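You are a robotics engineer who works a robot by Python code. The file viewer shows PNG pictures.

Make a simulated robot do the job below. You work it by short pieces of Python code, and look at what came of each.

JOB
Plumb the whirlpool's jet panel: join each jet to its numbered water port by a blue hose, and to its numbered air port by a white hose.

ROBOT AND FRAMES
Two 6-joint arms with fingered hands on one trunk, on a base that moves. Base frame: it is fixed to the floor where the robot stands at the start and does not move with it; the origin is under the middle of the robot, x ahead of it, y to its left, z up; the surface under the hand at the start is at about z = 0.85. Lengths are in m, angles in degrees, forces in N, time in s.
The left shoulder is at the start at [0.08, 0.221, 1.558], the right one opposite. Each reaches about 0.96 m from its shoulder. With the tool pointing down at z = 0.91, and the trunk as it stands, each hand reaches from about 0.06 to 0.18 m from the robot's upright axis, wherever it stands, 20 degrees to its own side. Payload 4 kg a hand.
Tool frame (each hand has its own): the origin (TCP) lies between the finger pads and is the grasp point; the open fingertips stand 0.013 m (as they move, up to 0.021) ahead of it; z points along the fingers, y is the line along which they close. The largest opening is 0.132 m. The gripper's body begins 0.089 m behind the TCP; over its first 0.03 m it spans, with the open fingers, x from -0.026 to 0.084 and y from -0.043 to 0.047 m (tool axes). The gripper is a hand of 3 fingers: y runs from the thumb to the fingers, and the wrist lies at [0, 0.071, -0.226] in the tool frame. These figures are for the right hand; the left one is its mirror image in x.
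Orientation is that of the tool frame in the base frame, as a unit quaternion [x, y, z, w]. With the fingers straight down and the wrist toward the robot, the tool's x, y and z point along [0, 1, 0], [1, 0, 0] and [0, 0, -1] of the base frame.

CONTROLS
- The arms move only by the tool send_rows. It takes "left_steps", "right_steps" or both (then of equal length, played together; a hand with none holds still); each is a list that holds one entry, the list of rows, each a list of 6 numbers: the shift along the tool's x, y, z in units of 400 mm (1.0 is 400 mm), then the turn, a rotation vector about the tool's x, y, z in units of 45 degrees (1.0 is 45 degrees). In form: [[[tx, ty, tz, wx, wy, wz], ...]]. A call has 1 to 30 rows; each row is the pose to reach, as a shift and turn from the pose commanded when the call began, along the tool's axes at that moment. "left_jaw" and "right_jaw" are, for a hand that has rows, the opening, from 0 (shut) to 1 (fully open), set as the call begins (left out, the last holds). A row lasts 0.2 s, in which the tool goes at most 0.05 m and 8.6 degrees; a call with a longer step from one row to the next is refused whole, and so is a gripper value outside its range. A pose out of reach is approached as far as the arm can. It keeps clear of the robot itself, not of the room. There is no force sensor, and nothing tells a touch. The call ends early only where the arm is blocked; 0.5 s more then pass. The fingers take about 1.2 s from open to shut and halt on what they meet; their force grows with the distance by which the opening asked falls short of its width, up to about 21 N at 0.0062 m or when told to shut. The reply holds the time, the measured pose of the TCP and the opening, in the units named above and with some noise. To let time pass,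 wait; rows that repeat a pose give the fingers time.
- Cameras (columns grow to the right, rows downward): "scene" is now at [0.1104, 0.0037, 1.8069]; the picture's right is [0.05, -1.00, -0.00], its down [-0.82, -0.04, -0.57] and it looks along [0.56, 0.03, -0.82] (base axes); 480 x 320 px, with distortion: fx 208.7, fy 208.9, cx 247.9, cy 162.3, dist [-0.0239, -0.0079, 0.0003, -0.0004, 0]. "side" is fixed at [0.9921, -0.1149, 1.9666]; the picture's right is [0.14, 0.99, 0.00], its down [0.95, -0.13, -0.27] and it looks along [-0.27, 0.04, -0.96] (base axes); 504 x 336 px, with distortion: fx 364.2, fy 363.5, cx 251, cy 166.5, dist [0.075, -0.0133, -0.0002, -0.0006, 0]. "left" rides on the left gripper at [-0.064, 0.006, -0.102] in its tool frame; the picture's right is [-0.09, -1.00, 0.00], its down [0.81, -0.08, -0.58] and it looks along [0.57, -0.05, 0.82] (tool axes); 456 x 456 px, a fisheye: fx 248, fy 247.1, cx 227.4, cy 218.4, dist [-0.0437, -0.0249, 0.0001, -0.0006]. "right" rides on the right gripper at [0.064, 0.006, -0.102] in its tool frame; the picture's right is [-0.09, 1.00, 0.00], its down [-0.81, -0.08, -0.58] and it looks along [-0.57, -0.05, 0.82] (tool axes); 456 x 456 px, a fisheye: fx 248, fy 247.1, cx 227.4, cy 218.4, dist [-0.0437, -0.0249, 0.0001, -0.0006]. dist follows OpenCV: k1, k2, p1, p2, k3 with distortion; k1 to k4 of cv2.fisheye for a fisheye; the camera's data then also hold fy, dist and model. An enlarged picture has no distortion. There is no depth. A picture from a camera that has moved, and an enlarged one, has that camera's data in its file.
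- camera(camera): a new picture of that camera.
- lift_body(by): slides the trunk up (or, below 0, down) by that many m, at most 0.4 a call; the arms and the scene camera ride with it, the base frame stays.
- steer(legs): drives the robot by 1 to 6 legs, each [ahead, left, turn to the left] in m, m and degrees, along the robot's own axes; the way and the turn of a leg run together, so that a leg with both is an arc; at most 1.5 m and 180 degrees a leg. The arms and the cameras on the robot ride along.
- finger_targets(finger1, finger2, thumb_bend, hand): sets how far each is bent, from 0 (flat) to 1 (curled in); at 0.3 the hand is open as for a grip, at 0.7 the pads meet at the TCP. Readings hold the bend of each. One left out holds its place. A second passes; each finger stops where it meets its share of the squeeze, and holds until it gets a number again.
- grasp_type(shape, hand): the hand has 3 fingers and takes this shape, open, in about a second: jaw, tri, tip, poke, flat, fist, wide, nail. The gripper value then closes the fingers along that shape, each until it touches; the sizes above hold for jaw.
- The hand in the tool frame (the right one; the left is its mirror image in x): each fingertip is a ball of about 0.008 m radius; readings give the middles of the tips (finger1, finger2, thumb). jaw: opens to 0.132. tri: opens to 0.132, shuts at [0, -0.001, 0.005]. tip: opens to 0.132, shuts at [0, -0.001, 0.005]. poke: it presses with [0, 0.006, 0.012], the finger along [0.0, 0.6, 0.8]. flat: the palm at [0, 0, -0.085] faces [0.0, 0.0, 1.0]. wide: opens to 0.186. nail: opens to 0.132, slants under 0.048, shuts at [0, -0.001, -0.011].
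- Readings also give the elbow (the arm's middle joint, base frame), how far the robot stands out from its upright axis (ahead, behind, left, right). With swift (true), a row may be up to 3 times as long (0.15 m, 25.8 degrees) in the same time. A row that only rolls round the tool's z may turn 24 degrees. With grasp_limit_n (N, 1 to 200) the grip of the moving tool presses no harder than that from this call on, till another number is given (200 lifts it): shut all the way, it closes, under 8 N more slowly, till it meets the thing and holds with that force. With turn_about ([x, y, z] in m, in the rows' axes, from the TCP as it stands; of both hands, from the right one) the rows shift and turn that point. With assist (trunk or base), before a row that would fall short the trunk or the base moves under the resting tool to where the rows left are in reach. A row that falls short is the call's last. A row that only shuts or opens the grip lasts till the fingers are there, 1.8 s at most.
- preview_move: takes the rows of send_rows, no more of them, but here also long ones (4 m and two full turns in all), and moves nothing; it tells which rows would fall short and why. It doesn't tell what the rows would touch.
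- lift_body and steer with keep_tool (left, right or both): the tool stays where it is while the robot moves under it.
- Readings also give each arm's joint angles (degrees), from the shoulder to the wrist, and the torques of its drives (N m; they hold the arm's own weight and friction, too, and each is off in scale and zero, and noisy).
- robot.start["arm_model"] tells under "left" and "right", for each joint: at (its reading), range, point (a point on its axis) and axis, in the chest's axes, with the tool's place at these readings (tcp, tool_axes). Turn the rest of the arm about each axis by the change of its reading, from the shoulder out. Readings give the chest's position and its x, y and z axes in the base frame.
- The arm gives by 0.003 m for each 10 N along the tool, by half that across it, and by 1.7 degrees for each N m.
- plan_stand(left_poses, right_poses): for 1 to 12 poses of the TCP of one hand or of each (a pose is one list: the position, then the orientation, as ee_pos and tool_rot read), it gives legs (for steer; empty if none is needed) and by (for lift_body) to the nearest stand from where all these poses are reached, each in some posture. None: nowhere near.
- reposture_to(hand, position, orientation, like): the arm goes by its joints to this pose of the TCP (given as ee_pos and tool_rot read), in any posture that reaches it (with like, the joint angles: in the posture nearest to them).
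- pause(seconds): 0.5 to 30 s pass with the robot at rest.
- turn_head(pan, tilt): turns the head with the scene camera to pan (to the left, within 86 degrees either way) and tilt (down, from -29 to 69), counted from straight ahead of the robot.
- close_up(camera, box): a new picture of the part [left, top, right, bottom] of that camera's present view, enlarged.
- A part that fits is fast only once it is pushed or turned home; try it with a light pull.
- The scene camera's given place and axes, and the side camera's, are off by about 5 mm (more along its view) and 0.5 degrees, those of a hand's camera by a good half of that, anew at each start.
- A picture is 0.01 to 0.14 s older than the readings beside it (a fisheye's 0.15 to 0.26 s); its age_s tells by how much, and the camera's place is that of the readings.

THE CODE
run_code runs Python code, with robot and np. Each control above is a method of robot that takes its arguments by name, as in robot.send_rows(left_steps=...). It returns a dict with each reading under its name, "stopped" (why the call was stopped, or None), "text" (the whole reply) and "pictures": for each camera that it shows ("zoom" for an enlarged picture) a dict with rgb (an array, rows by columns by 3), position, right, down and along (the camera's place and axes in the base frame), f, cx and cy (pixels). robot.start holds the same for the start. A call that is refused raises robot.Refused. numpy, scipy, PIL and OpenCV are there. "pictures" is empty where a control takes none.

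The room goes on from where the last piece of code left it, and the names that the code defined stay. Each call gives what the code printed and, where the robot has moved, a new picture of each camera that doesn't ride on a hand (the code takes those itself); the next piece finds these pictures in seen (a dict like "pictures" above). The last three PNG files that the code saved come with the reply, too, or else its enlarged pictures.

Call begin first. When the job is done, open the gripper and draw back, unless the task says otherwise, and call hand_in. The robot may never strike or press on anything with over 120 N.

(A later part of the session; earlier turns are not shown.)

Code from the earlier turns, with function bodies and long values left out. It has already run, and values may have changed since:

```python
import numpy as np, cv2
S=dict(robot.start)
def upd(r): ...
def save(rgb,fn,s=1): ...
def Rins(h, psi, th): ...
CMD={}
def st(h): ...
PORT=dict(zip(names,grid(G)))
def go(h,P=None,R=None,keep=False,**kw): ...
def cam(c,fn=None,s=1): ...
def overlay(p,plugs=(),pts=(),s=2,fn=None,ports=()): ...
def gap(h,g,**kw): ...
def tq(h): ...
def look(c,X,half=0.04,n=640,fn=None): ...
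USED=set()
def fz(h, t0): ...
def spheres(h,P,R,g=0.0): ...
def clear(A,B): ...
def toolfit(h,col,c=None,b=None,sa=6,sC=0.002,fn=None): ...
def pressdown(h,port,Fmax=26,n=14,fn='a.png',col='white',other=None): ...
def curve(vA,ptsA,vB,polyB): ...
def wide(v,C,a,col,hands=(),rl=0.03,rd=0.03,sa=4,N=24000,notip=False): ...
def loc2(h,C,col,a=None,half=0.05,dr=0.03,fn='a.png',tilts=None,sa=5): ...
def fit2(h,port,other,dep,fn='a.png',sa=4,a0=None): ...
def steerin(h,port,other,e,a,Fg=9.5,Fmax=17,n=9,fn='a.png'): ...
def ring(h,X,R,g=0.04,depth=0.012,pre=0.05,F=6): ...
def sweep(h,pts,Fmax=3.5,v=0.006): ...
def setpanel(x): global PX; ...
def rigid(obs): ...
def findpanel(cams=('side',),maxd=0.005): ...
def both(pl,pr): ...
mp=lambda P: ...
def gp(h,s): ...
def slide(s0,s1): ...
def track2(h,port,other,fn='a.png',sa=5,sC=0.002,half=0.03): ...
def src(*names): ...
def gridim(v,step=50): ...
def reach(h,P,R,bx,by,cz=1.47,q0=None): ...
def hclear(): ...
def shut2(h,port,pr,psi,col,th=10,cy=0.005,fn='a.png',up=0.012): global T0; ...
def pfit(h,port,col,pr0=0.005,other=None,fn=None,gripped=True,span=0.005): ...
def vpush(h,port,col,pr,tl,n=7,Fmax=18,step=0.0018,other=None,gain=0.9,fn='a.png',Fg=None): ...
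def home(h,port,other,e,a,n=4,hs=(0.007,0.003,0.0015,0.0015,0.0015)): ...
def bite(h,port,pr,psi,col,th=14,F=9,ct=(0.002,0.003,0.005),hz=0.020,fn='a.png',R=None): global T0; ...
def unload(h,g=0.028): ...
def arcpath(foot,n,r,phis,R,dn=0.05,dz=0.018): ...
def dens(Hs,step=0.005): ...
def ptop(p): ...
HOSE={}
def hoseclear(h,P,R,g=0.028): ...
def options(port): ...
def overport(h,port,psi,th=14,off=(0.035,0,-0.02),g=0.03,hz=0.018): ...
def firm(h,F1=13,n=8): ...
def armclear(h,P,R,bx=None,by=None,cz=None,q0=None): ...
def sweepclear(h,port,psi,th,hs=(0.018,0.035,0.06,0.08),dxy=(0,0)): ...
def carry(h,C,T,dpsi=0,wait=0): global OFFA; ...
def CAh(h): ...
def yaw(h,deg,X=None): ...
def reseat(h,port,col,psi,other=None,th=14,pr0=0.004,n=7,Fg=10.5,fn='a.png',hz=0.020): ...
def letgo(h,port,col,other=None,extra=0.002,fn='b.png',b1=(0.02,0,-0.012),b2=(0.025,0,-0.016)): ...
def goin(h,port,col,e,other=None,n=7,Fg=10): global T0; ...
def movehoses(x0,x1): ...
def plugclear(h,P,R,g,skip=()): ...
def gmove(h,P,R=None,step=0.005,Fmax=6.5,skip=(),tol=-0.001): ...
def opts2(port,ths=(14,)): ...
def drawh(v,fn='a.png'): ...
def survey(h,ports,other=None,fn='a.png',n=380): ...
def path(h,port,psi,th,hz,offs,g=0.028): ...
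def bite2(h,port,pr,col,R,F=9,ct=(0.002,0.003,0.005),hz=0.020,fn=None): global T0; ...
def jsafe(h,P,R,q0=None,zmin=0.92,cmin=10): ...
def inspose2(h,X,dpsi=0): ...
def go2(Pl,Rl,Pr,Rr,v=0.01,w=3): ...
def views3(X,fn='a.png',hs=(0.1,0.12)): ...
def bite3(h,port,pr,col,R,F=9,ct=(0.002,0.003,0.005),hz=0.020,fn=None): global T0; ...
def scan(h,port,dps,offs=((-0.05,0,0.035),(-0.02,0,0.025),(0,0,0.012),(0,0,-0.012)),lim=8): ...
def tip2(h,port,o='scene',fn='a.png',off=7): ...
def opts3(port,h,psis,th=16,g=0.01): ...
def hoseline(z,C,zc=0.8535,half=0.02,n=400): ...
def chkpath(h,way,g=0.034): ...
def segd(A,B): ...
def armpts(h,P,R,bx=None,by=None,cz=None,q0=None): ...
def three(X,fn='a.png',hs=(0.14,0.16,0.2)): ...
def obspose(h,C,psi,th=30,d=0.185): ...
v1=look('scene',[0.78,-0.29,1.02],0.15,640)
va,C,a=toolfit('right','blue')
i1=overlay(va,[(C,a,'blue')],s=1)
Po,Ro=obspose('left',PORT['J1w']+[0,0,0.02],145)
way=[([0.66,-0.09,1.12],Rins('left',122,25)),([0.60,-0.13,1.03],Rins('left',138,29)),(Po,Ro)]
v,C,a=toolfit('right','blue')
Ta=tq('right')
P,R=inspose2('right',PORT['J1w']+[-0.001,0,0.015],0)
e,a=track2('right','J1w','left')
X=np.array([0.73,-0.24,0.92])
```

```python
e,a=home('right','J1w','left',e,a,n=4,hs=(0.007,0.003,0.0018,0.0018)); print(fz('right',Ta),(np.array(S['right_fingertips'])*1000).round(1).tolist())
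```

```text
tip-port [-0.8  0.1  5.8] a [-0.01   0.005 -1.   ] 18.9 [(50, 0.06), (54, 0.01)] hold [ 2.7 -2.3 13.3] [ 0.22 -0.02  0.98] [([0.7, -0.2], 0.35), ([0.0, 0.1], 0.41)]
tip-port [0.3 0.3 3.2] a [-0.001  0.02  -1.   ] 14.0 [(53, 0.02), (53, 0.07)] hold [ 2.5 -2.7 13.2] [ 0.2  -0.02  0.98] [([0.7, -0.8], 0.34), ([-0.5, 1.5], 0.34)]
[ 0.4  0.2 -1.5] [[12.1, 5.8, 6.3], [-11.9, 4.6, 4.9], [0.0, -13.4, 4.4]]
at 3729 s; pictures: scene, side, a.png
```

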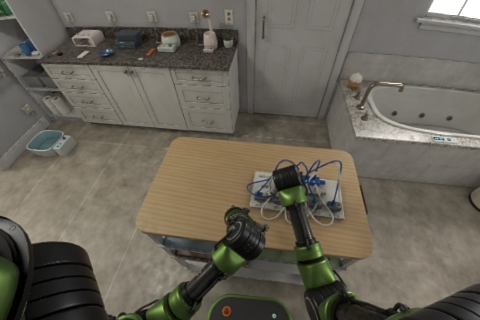

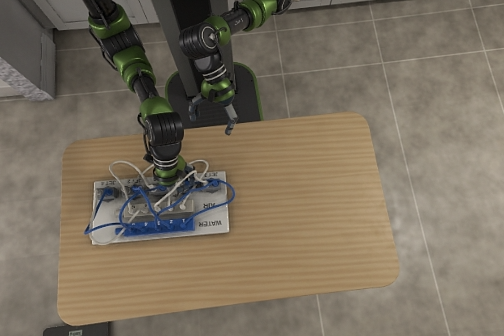

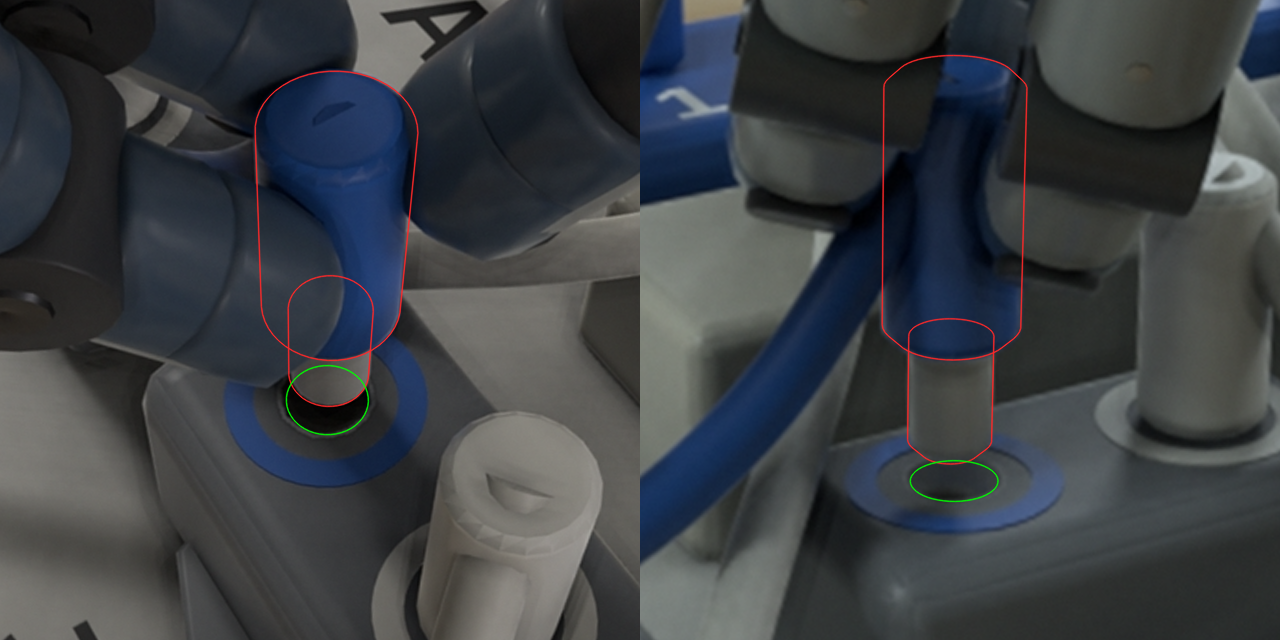

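```python
pr,tl=goin('right','J1w','blue',e,other='left',n=5,Fg=11)
```

```text
F [-0.2 -0.7  3.7]
entered 9.6 [-2.4 -0.7] 10
pr 7.5 lean [-2.8 -1.5] sc 6 F [-1.6 -1.5  4.7] err [ 0.1 -0.2  0. ] [[12.0, 7.0, 5.0], [-12.0, 3.0, 6.0], [-0.0, -13.0, 3.0]]
pr 6.4 lean [-1.2 -0.7] sc 6 F [-2.2 -1.4  7.2] err [-0.1 -0.2  2.3] [[12.0, 7.0, 5.0], [-12.0, 3.0, 6.0], [-0.0, -13.0, 3.0]]
pr 6.2 lean [-1.4 -1. ] sc 6 F [-3.4 -2.2  9.4] err [ 0.8 -1.   4. ] [[12.0, 7.0, 5.0], [-12.0, 2.0, 4.0], [-0.0, -13.0, 3.0]]
pr 4.9 lean [ 0.1 -0.9] sc 6 F [-4.8 -2.9 12.6] err [0.4 0.3 5. ] [[12.0, 7.0, 5.0], [-12.0, 2.0, 4.0], [-0.0, -13.0, 3.0]]
pr 1.5 lean [2.1 1.2] sc 6 F [-5.  -3.7 12.8] err [ 0.4 -0.9  4. ] [[12.0, 7.0, 5.0], [-12.0, 1.0, 5.0], [0.0, -12.0, 3.0]]
at 3735 s; pictures: scene, side, b.png, a.png
```

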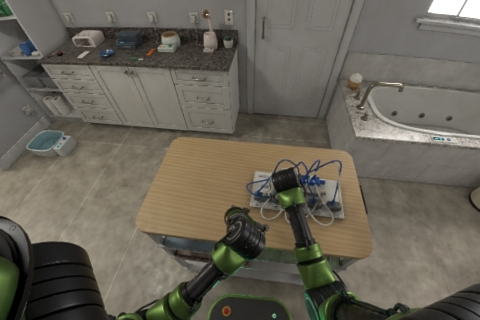

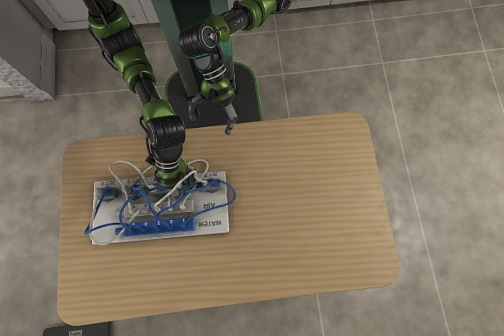

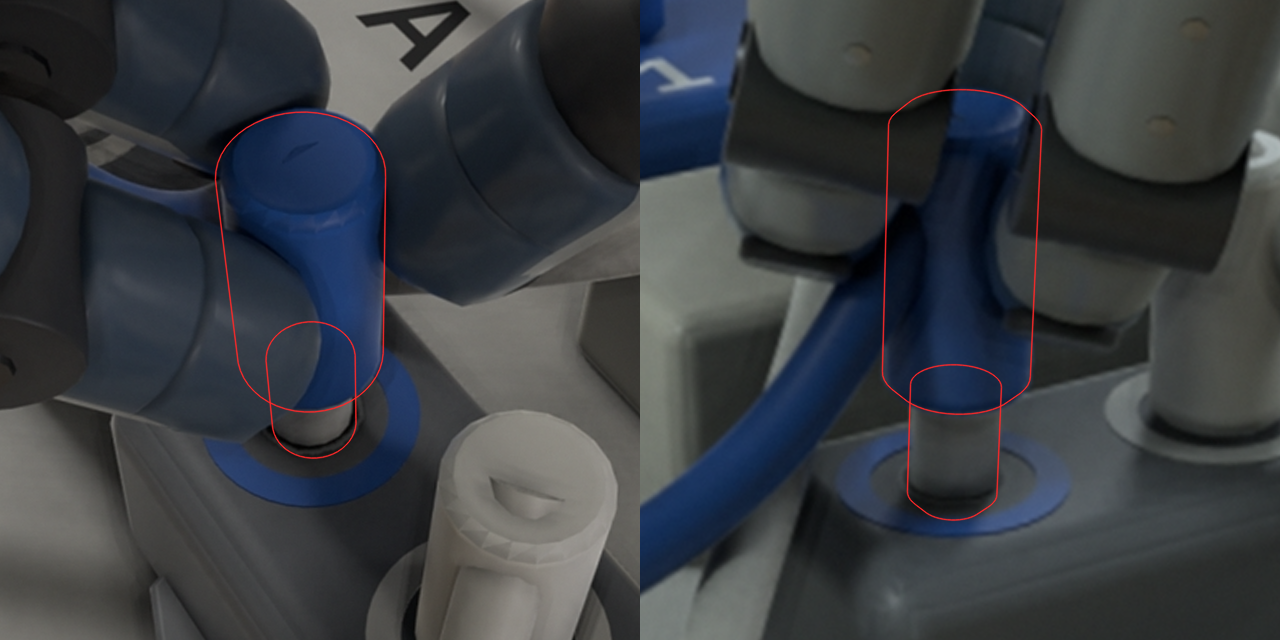

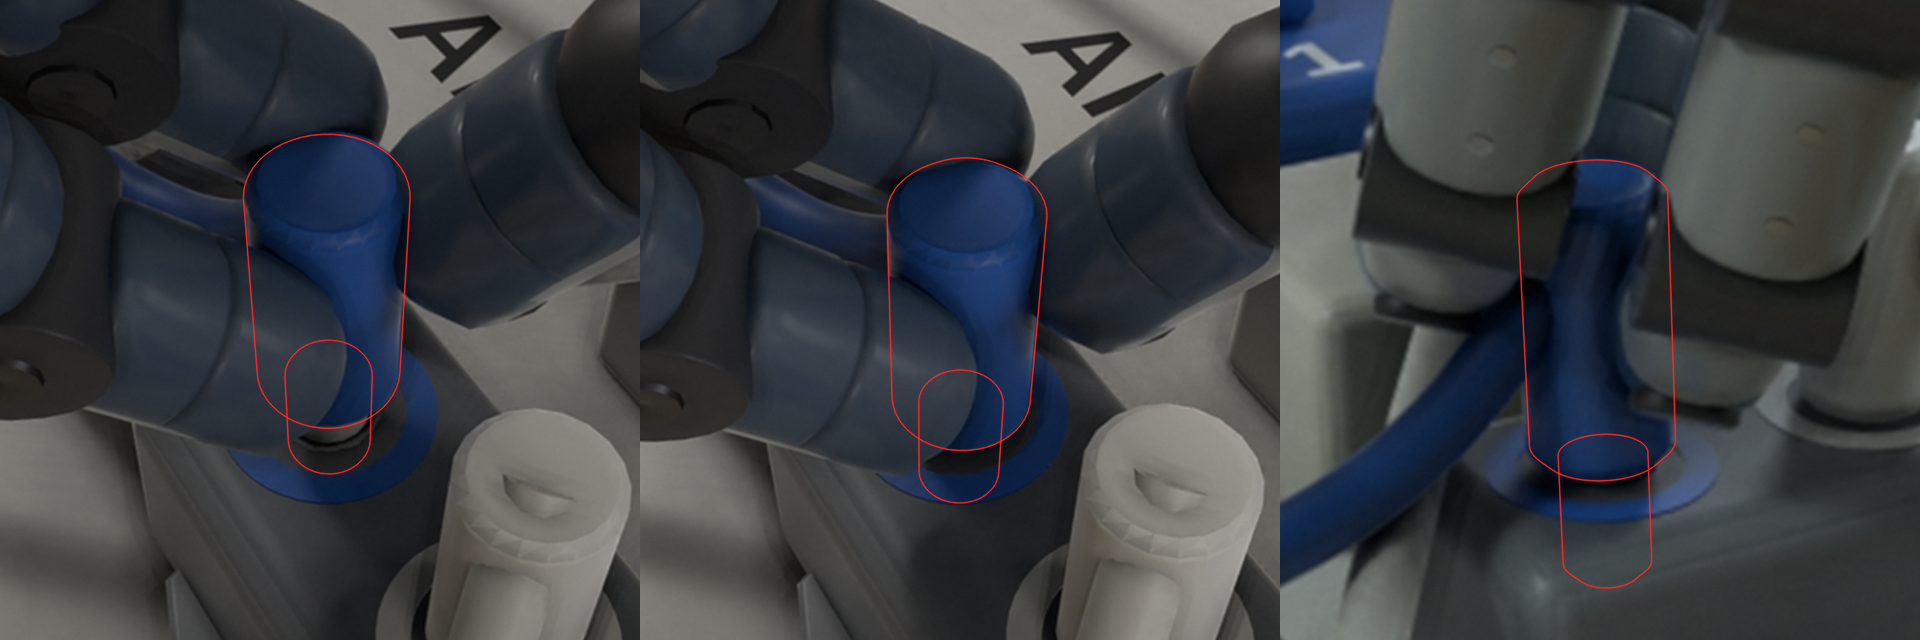

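```python
pr,tl=vpush('right','J1w','blue',pr,np.array([3.,2.]),n=1,Fmax=18,step=0.002,gain=1.0,other='left')
if pr>0.0004: pr,tl=vpush('right','J1w','blue',pr,tl,n=1,Fmax=18,step=0.0018,gain=0.6,other='left')
```

```text
pr 0.4 lean [0.6 0.5] sc 7 F [-3.3 -2.6 12.9] err [ 2.5 -0.2  5. ] [[12.0, 7.0, 5.0], [-12.0, 1.0, 5.0], [0.0, -12.0, 3.0]]
pr 0.5 lean [ 0.4 -0.3] sc 7 F [-2.6 -2.7 14.9] err [ 2.3 -0.1  6.6] [[12.0, 7.0, 5.0], [-12.0, 1.0, 5.0], [0.0, -12.0, 3.0]]
at 3736 s; pictures: scene, side, a.png
```

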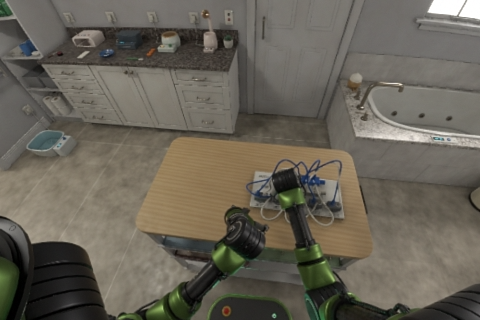

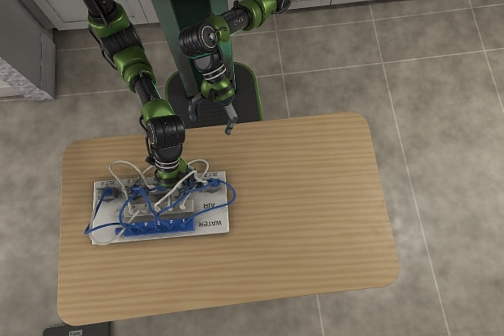

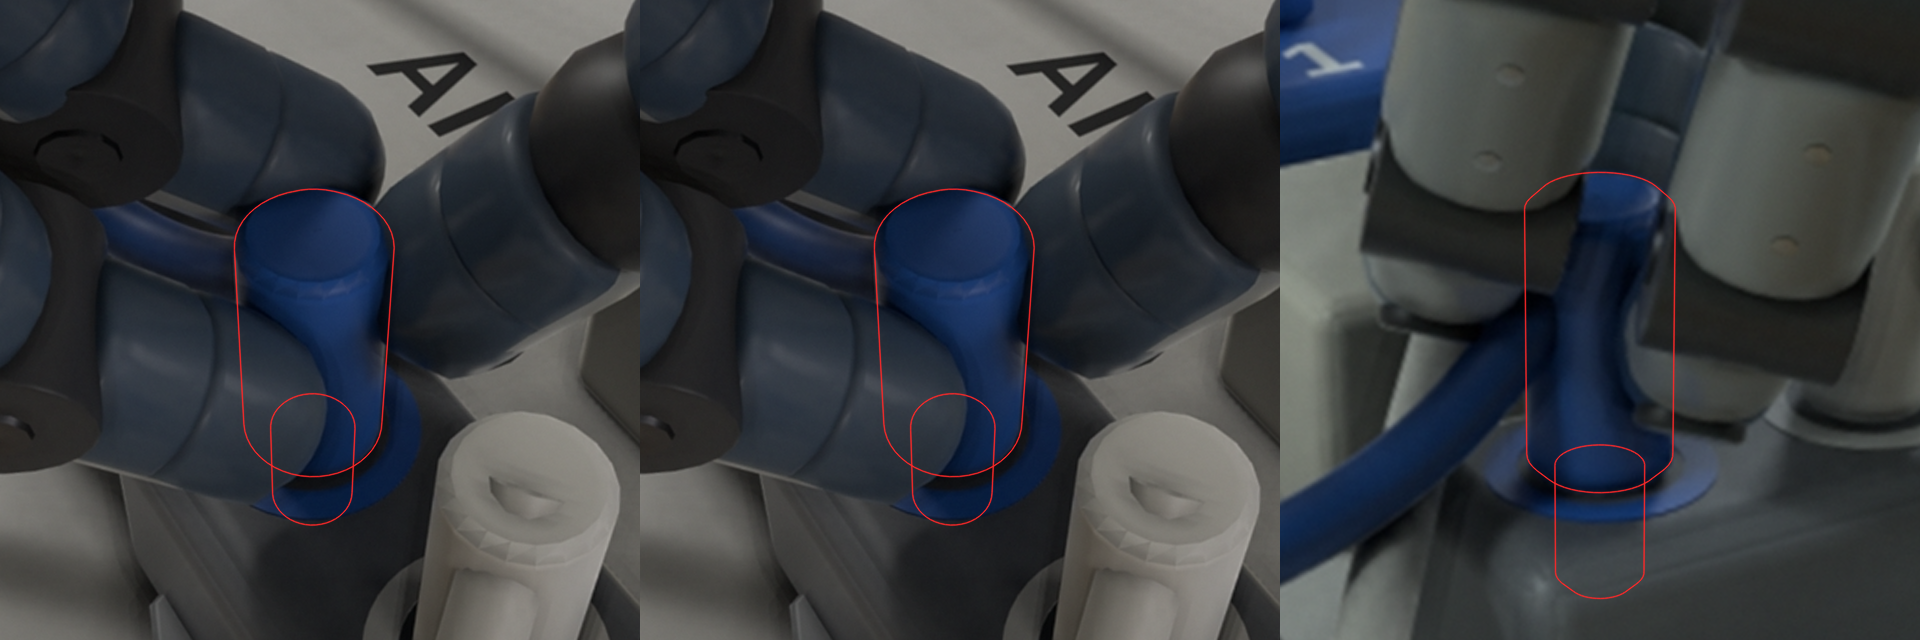

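```python
unload('right',0.02); USED.add('J1w')
P0=CMD['right'][0].copy(); Ta=tq('right')
gmove('right',P0+[-0.001,-0.001,0.018],step=0.004,skip=('J1w',))
survey('right',['J1w'],other='left',fn='a.png',n=600)
save(np.hstack([look('right',PORT['J1w']+[0,0,0.03],0.06,640)['rgb'],look('left',PORT['J1w']+[0,0,0.03],0.06,640)['rgb'],look('side',PORT['J1w']+np.array([0.0,0.0,0.06]),0.12,640)['rgb']]),'b.png')
print(np.degrees(np.arctan2(*(CMD['right'][1]@[1,0,0])[[1,0]])))
```

```text
unloaded 0.4 [[13.0, 18.0, 6.0], [-12.0, 21.0, 6.0], [0.0, -20.0, 5.0]]
J1w proud 0.8 [-1.2 -3.2] 20
-122.75120996566751
at 3744 s; pictures: scene, side, a.png, b.png
```

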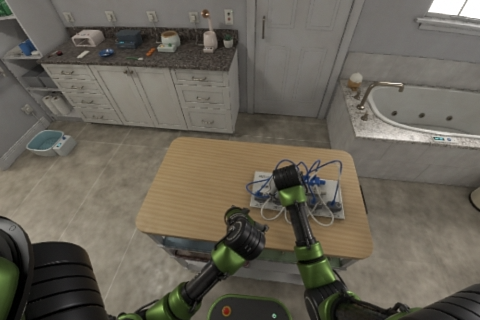

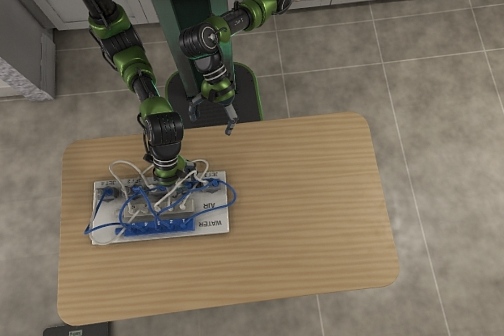

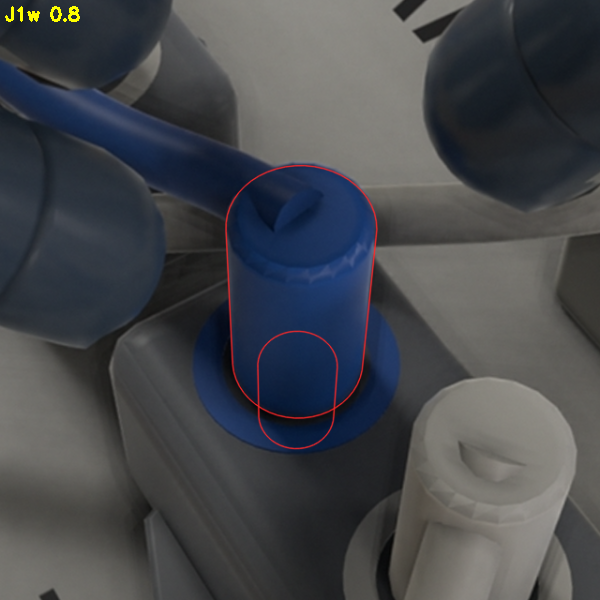

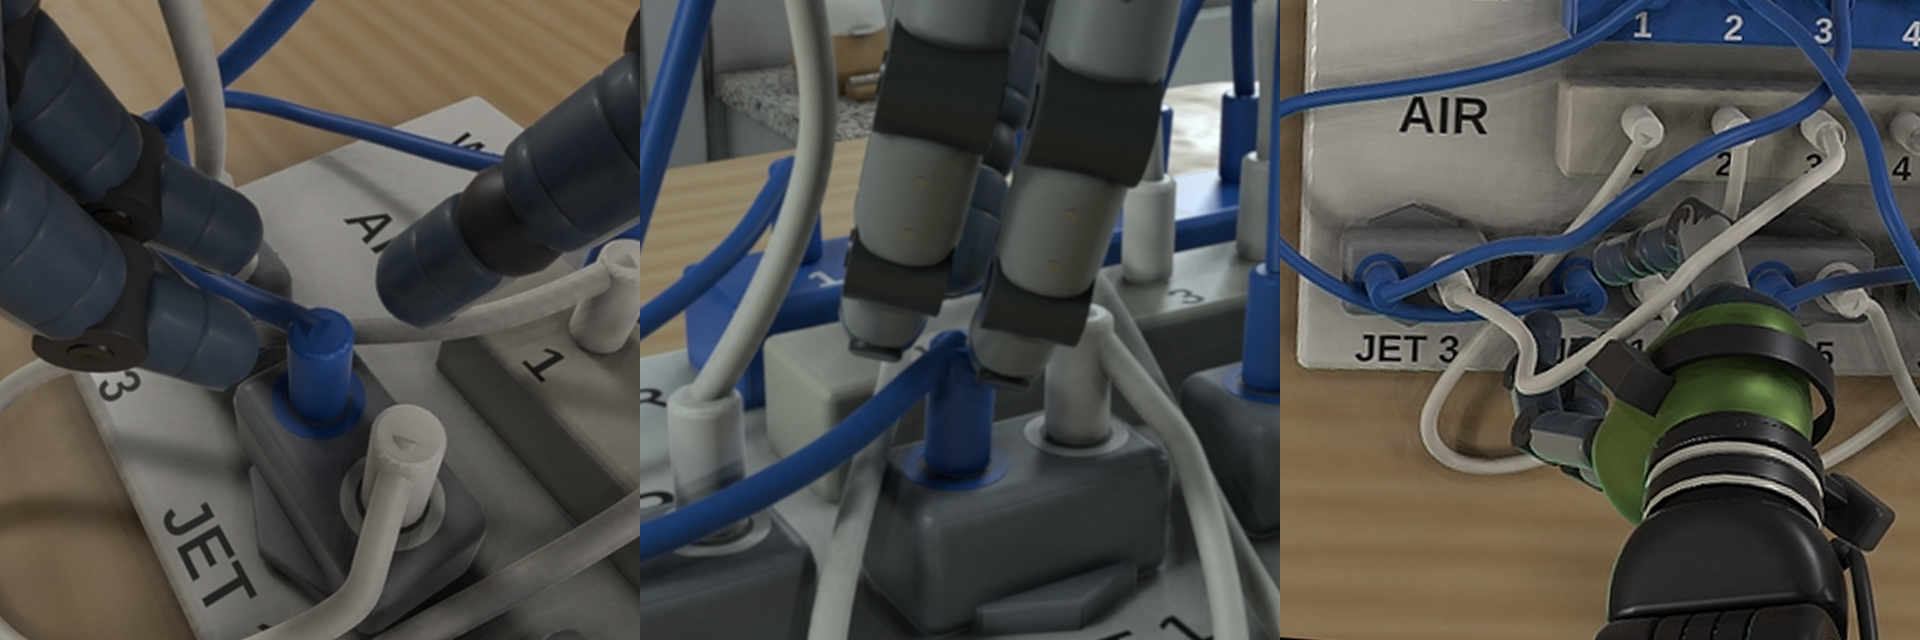

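```python
P0=CMD['right'][0].copy(); R0=CMD['right'][1]
way=[(P0+[-0.008,-0.004,0.018],R0),(P0+[-0.07,-0.03,0.035],R0),(P0+[-0.12,-0.12,0.09],Rins('right',225,25))]; chkpath('right',way,0.02)
gmove('right',*way[0],step=0.005,skip=('J1w',)); gmove('right',*way[1],step=0.008); go('right',*way[2],v=0.02)
survey('left',['J1w','J1a','J3a','J3w','J5w','J5a','A1','A2','A3','W1'],fn='a.png')
look('side',[0.78,-0.34,0.9],0.25,1000,'b.png');
```

```text
[ 0.724 -0.272  0.956] {'W3': 6, 'L1': 18, 'plug': 14} 0.096
[ 0.662 -0.298  0.973] {'W3': 23, 'L1': 24} 0.058
[ 0.612 -0.388  1.028] {} 0.06
(True, array([  -2.0565,  -16.2928,    0.    ,  142.2752,  -14.9673,  -82.2942, -127.1674]), np.float64(4.7248282901791185))
J1w proud 0.8 [-3.1 -2.3] 13
J1a proud 0.7 [-0.7  0.6] 12
J3a proud 7.7 [0.1 0.5] 0
J3w proud -0.3 [-0.6  2.6] 7
J5w proud 0.4 [-1.4  1.3] 13
J5a proud 0.2 [ 3.2 -1. ] 9
A1 proud -0.6 [0.5 1.1] 12
A2 proud -0.8 [0.5 1.1] 8
A3 proud -0.9 [1.5 2.2] 13
W1 proud -0.6 [-0.1  2.8] -9
at 3756 s; pictures: scene, side, a.png, b.png
```

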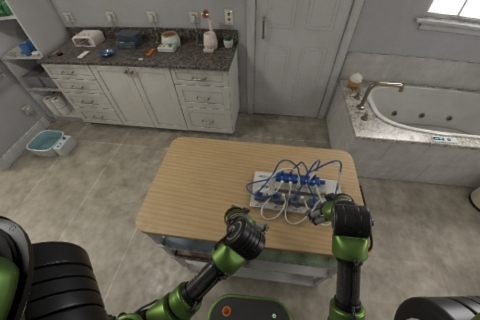

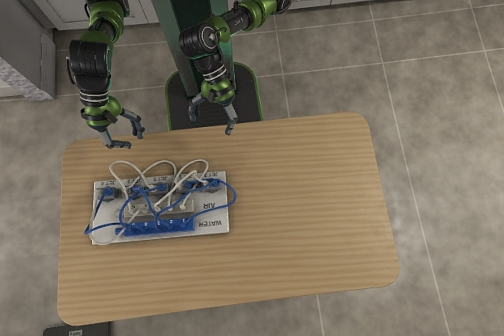

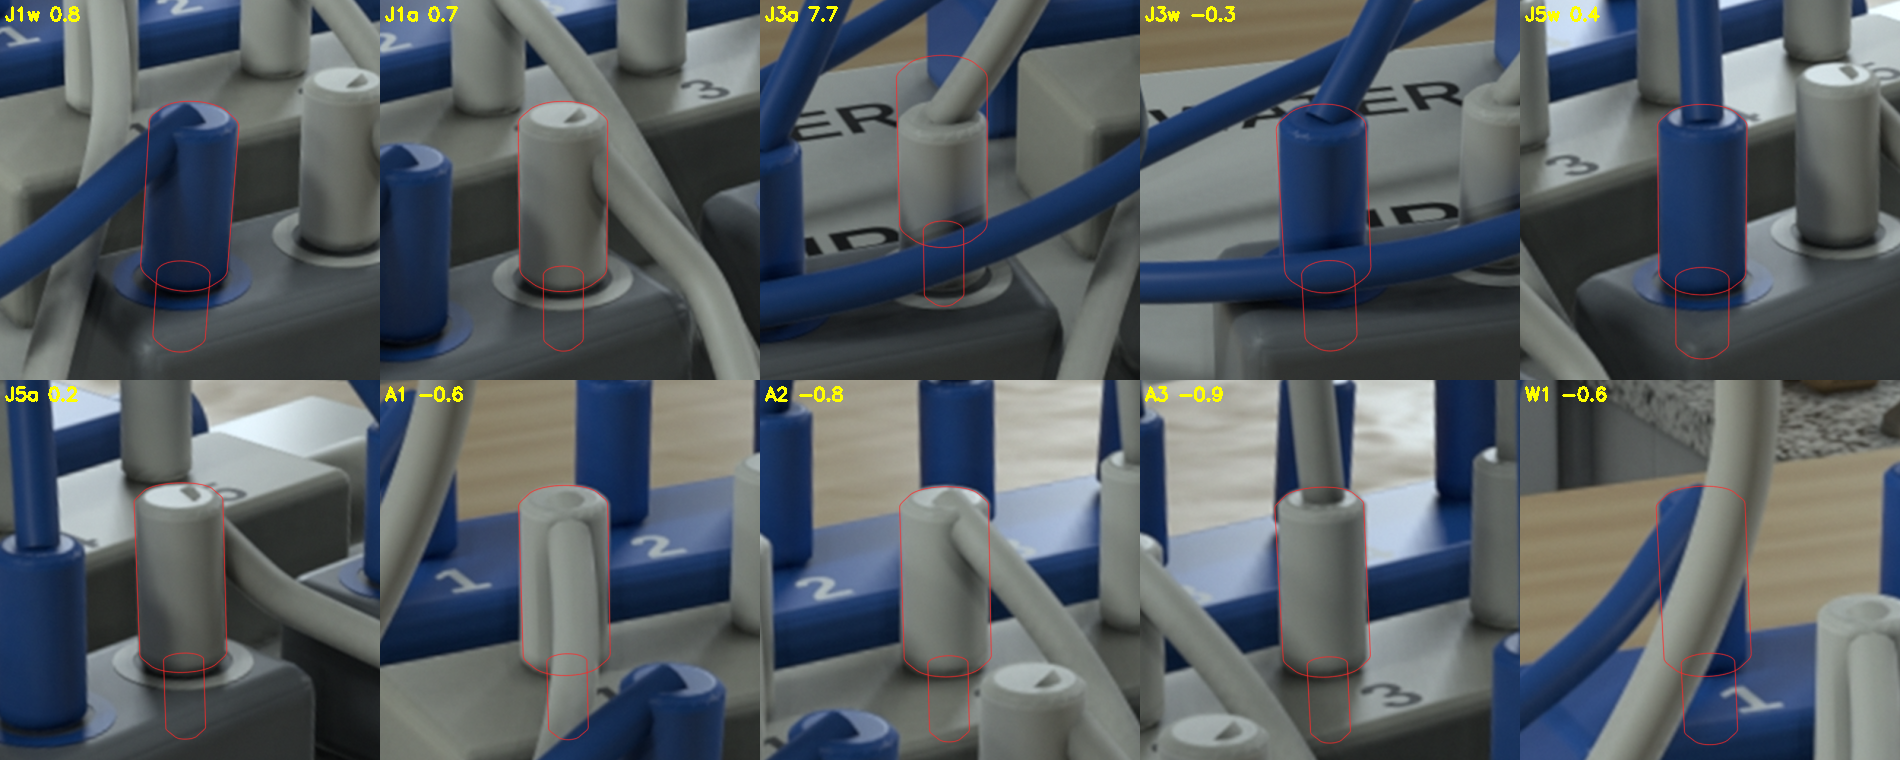

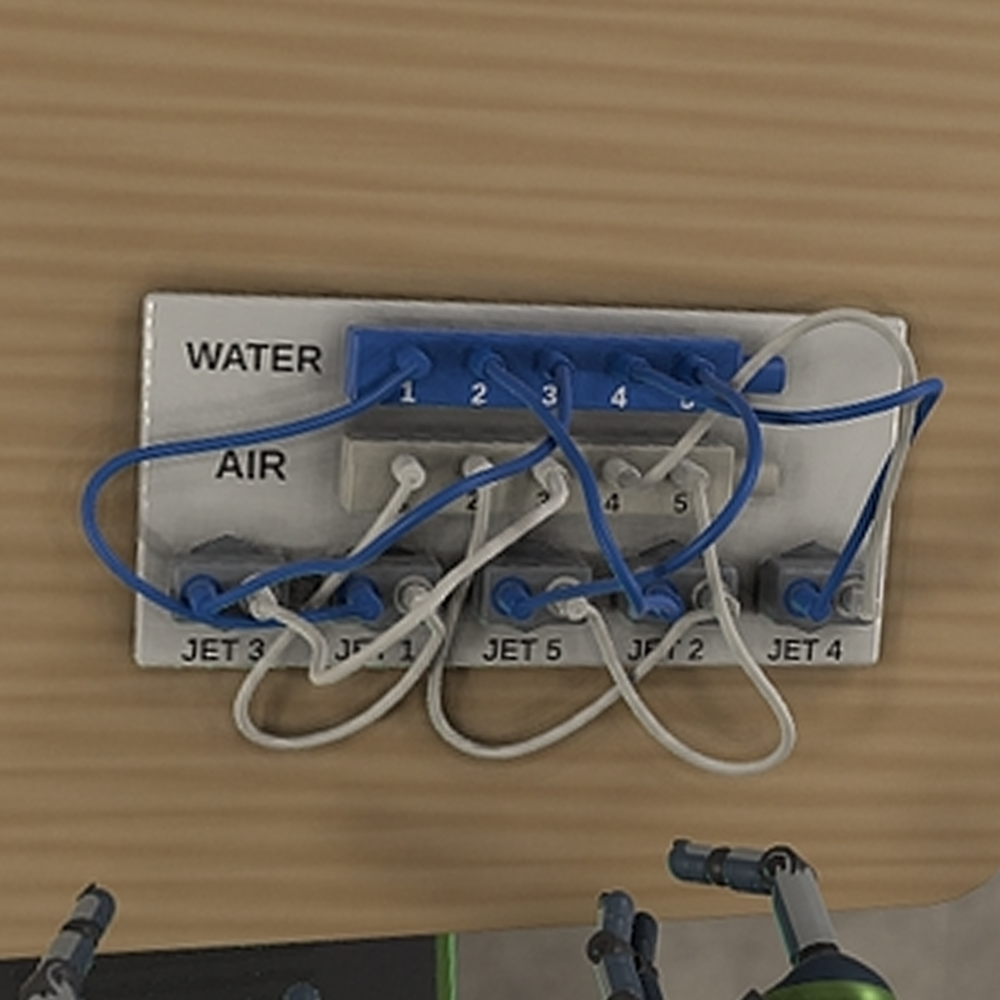

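```python
HOSE['B1']=dens([ptop('W1'),[0.825,-0.255,0.915],[0.805,-0.20,0.905],[0.79,-0.15,0.90],[0.755,-0.14,0.897],[0.725,-0.175,0.897],[0.722,-0.225,0.902],ptop('J1w')])
def lowpose(h,cam_,psi,th=56):
    R=Rins(h,psi,th); s=1 if h=='right' else -1
    return np.array(cam_)-R@[s*0.064,0.006,-0.102],R
for h,c_,psi in (('left',(0.93,-0.10,0.915),90),('left',(0.95,-0.15,0.915),90),('left',(0.62,-0.03,0.915),115),('left',(0.55,-0.12,0.915),135),('left',(0.5,-0.25,0.915),160),('right',(0.96,-0.62,0.915),268),('right',(0.96,-0.66,0.915),262),('right',(0.60,-0.66,0.915),240),('right',(0.52,-0.56,0.915),215)):
    P,R=lowpose(h,c_,psi); A=spheres(h,P,R,0.1)
    r=armclear(h,P,R,q0=[-20,20,0,70,0,-30,-130]); print(h,c_,psi,P.round(3),r[:3],min(r[3].values()),r[4],min(hoseclear(h,P,R,0.1).values()),'low',round((A[0][:,2]-A[1]).min(),3))
```

```text
left (0.93, -0.1, 0.915) 90 [ 0.936 -0.22   0.911] (array([  -5.,   49.,    0.,   18.,   78.,  -35., -172.]), np.float64(0.2279), 0) 146 [0.57 0.   1.21] 40 low 0.89
left (0.95, -0.15, 0.915) 90 [ 0.956 -0.27   0.911] (array([  -9.,   51.,    0.,   16.,   79.,  -29., -172.]), np.float64(0.1708), 0) 130 [ 0.57 -0.02  1.22] 27 low 0.89
left (0.62, -0.03, 0.915) 115 [ 0.676 -0.137  0.911] (array([  -5.,  -16.,    0.,  109.,   27.,  -32., -143.]), np.float64(0.0), 29) 247 [0.19 0.03 1.06] 26 low 0.89
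left (0.55, -0.12, 0.915) 135 [ 0.639 -0.201  0.911] (array([-37., -21.,   0., 112., -50., -44., -55.]), np.float64(0.0), 35) 237 [0.18 0.08 1.07] 35 low 0.89
left (0.5, -0.25, 0.915) 160 [ 0.615 -0.286  0.911] (array([-64.,  -5.,   0.,  99., -64., -91., -27.]), np.float64(0.0), 24) 248 [0.26 0.02 1.05] 43 low 0.89
right (0.96, -0.62, 0.915) 268 [ 0.97  -0.5    0.911] (array([  25.,   56.,    0.,    8.,   75.,  -53., -172.]), np.float64(0.2497), 0) 108 [ 0.57 -0.55  1.25] 38 low 0.89
right (0.96, -0.66, 0.915) 262 [ 0.983 -0.542  0.911] (array([  28.,   58.,    0.,    5.,   77.,  -49., -172.]), np.float64(0.2531), 0) 136 [ 0.56 -0.57  1.26] 62 low 0.89
right (0.6, -0.66, 0.915) 240 [ 0.665 -0.559  0.911] (array([  48.,   -2.,    0.,   96.,   60.,  -67., -172.]), np.float64(0.0832), 0) 238 [ 0.28 -0.43  1.05] 40 low 0.89
right (0.52, -0.56, 0.915) 215 [ 0.622 -0.496  0.911] (array([  38.,  -26.,    0.,  116.,   45.,  -37., -164.]), np.float64(0.0), 8) 228 [ 0.16 -0.34  1.08] 41 low 0.89
at 3756 s; pictures: none, as the robot has not moved
```

```python
go('right',[0.60,-0.58,1.05],Rins('right',222,30),v=0.025)
gap('left',0.1,grasp_limit_n=10)
P,R=lowpose('left',(0.535,-0.15,0.912),142); way=[(P+[-0.01,0,0.04],Rins('left',143,45)),(P,R)]; chkpath('left',way,0.1)
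for p_,r_ in way: go('left',p_,r_,v=0.012)
upd(robot.pause(seconds=0.8)); st('left')
def feet(h,ports,fn='a.png',half=0.018,n=380,g=1.0):
    ims=[]
    for p in ports:
        try:
            im=look(h,PORT[p]+[0,0,0.011],half,n)['rgb'].copy()
            if g!=1: im=(255*(im/255.)**g).astype(np.uint8)
        except Exception as ex: im=np.zeros((n,n,3),np.uint8)
        cv2.putText(im,p,(5,20),0,0.6,(255,255,0),2); ims.append(im)
    while len(ims)%5 and len(ims)>5: ims.append(np.zeros_like(ims[0]))
    save(np.vstack([np.hstack(ims[i:i+5]) for i in range(0,len(ims),5)]),fn)
feet('left',['J3w','J3a','J1w','J1a','J5w','J5a','J2w','J2a','J4w','J4a'],'a.png',g=0.7)
feet('left',['A1','A2','A3','A4','A5','W1','W2','W3','W4','W5'],'b.png',g=0.7)
```

```text
[ 0.624 -0.219  0.948] {} 0.271
[ 0.634 -0.219  0.908] {} 0.275
(True, array([-45.9888, -18.6666,   0.    , 109.9103, -58.3778, -57.5944, -42.7874]), np.float64(16.934341378543536))
left P [ 0.6329 -0.2199  0.907 ] err [-0.6312 -0.5331 -1.0207] rot [-0.1  0.1  0.3] q [-47.0, -18.9, 0.0, 110.1, -59.0, -58.6, -41.9] gap 0.1009
at 3763 s; pictures: scene, side, a.png, b.png
```

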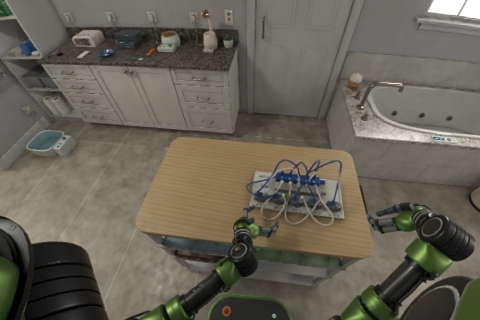

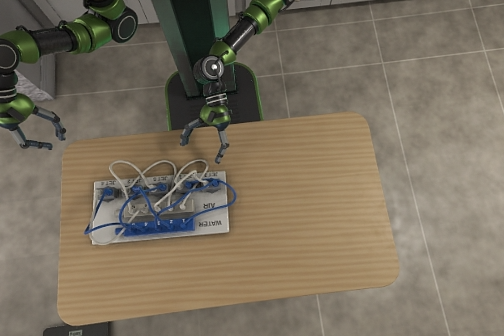

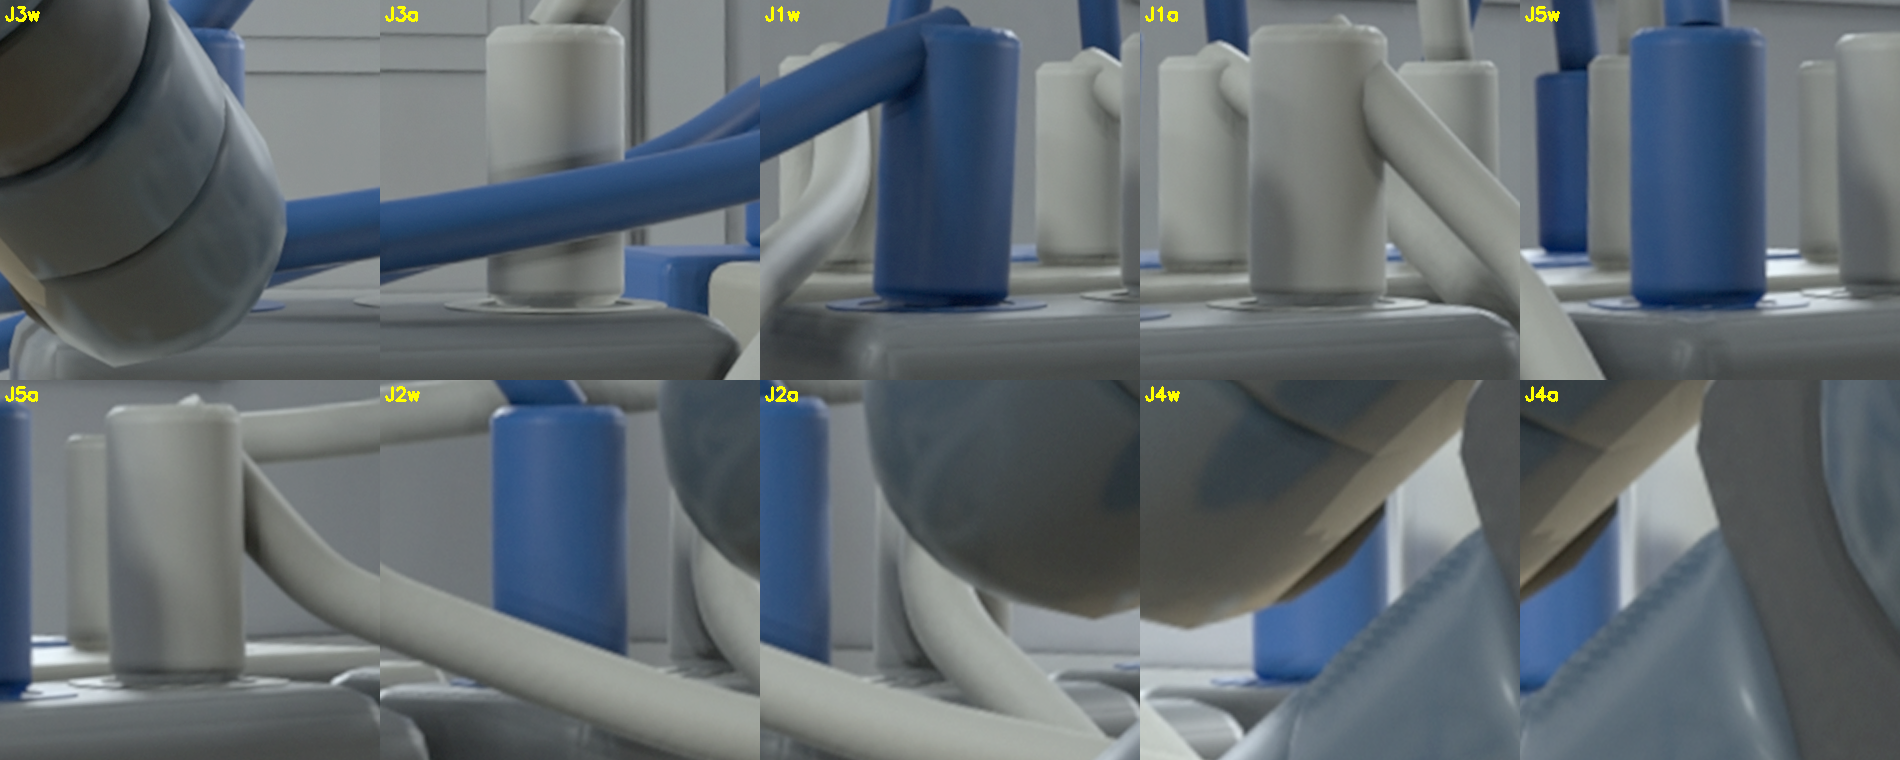

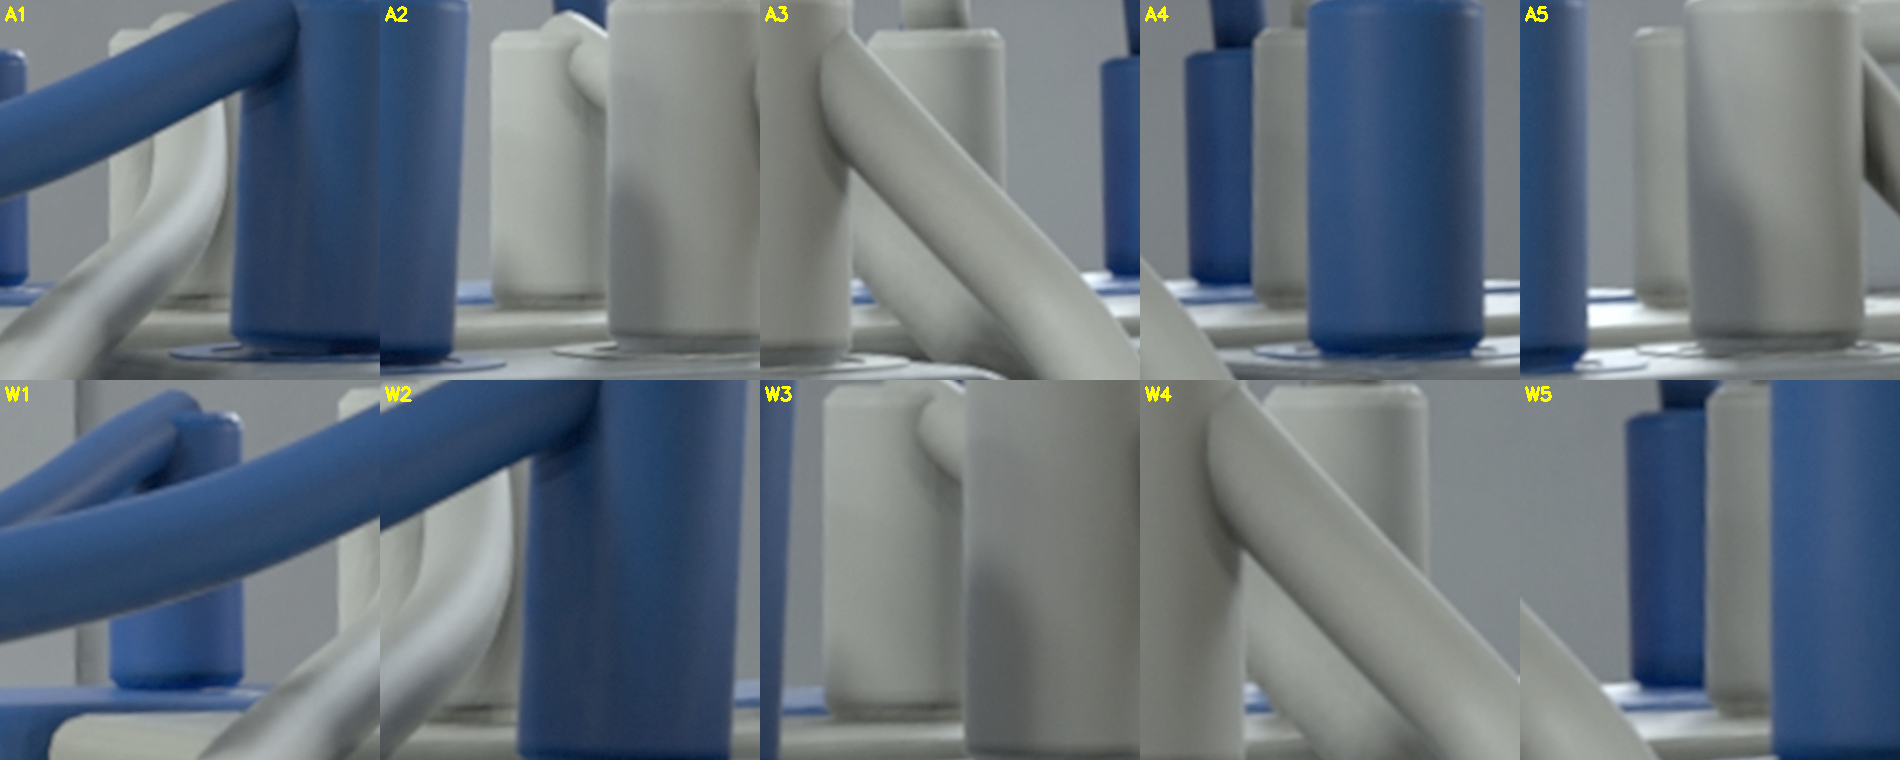

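```python
P,R=lowpose('left',(0.505,-0.205,0.914),155); chkpath('left',[(P,R)],0.1); go('left',P,R,v=0.012); gap('left',0.13,grasp_limit_n=10); upd(robot.pause(seconds=0.8))
feet('left',['J3w','J2w','J2a','J4w','J4a','A1','A2','A3','A4','A5','W1','W2','W3','W4','W5'],'a.png',g=0.7)
look('left',[0.79,-0.35,0.91],0.14,1400,'b.png');
```

```text
[ 0.617 -0.25   0.91 ] {} 0.252
(True, array([-59.5393, -11.8852,   0.    , 104.7055, -63.6903, -81.6736, -30.646 ]), np.float64(33.32636167950437))
at 3766 s; pictures: scene, side, a.png, b.png
```

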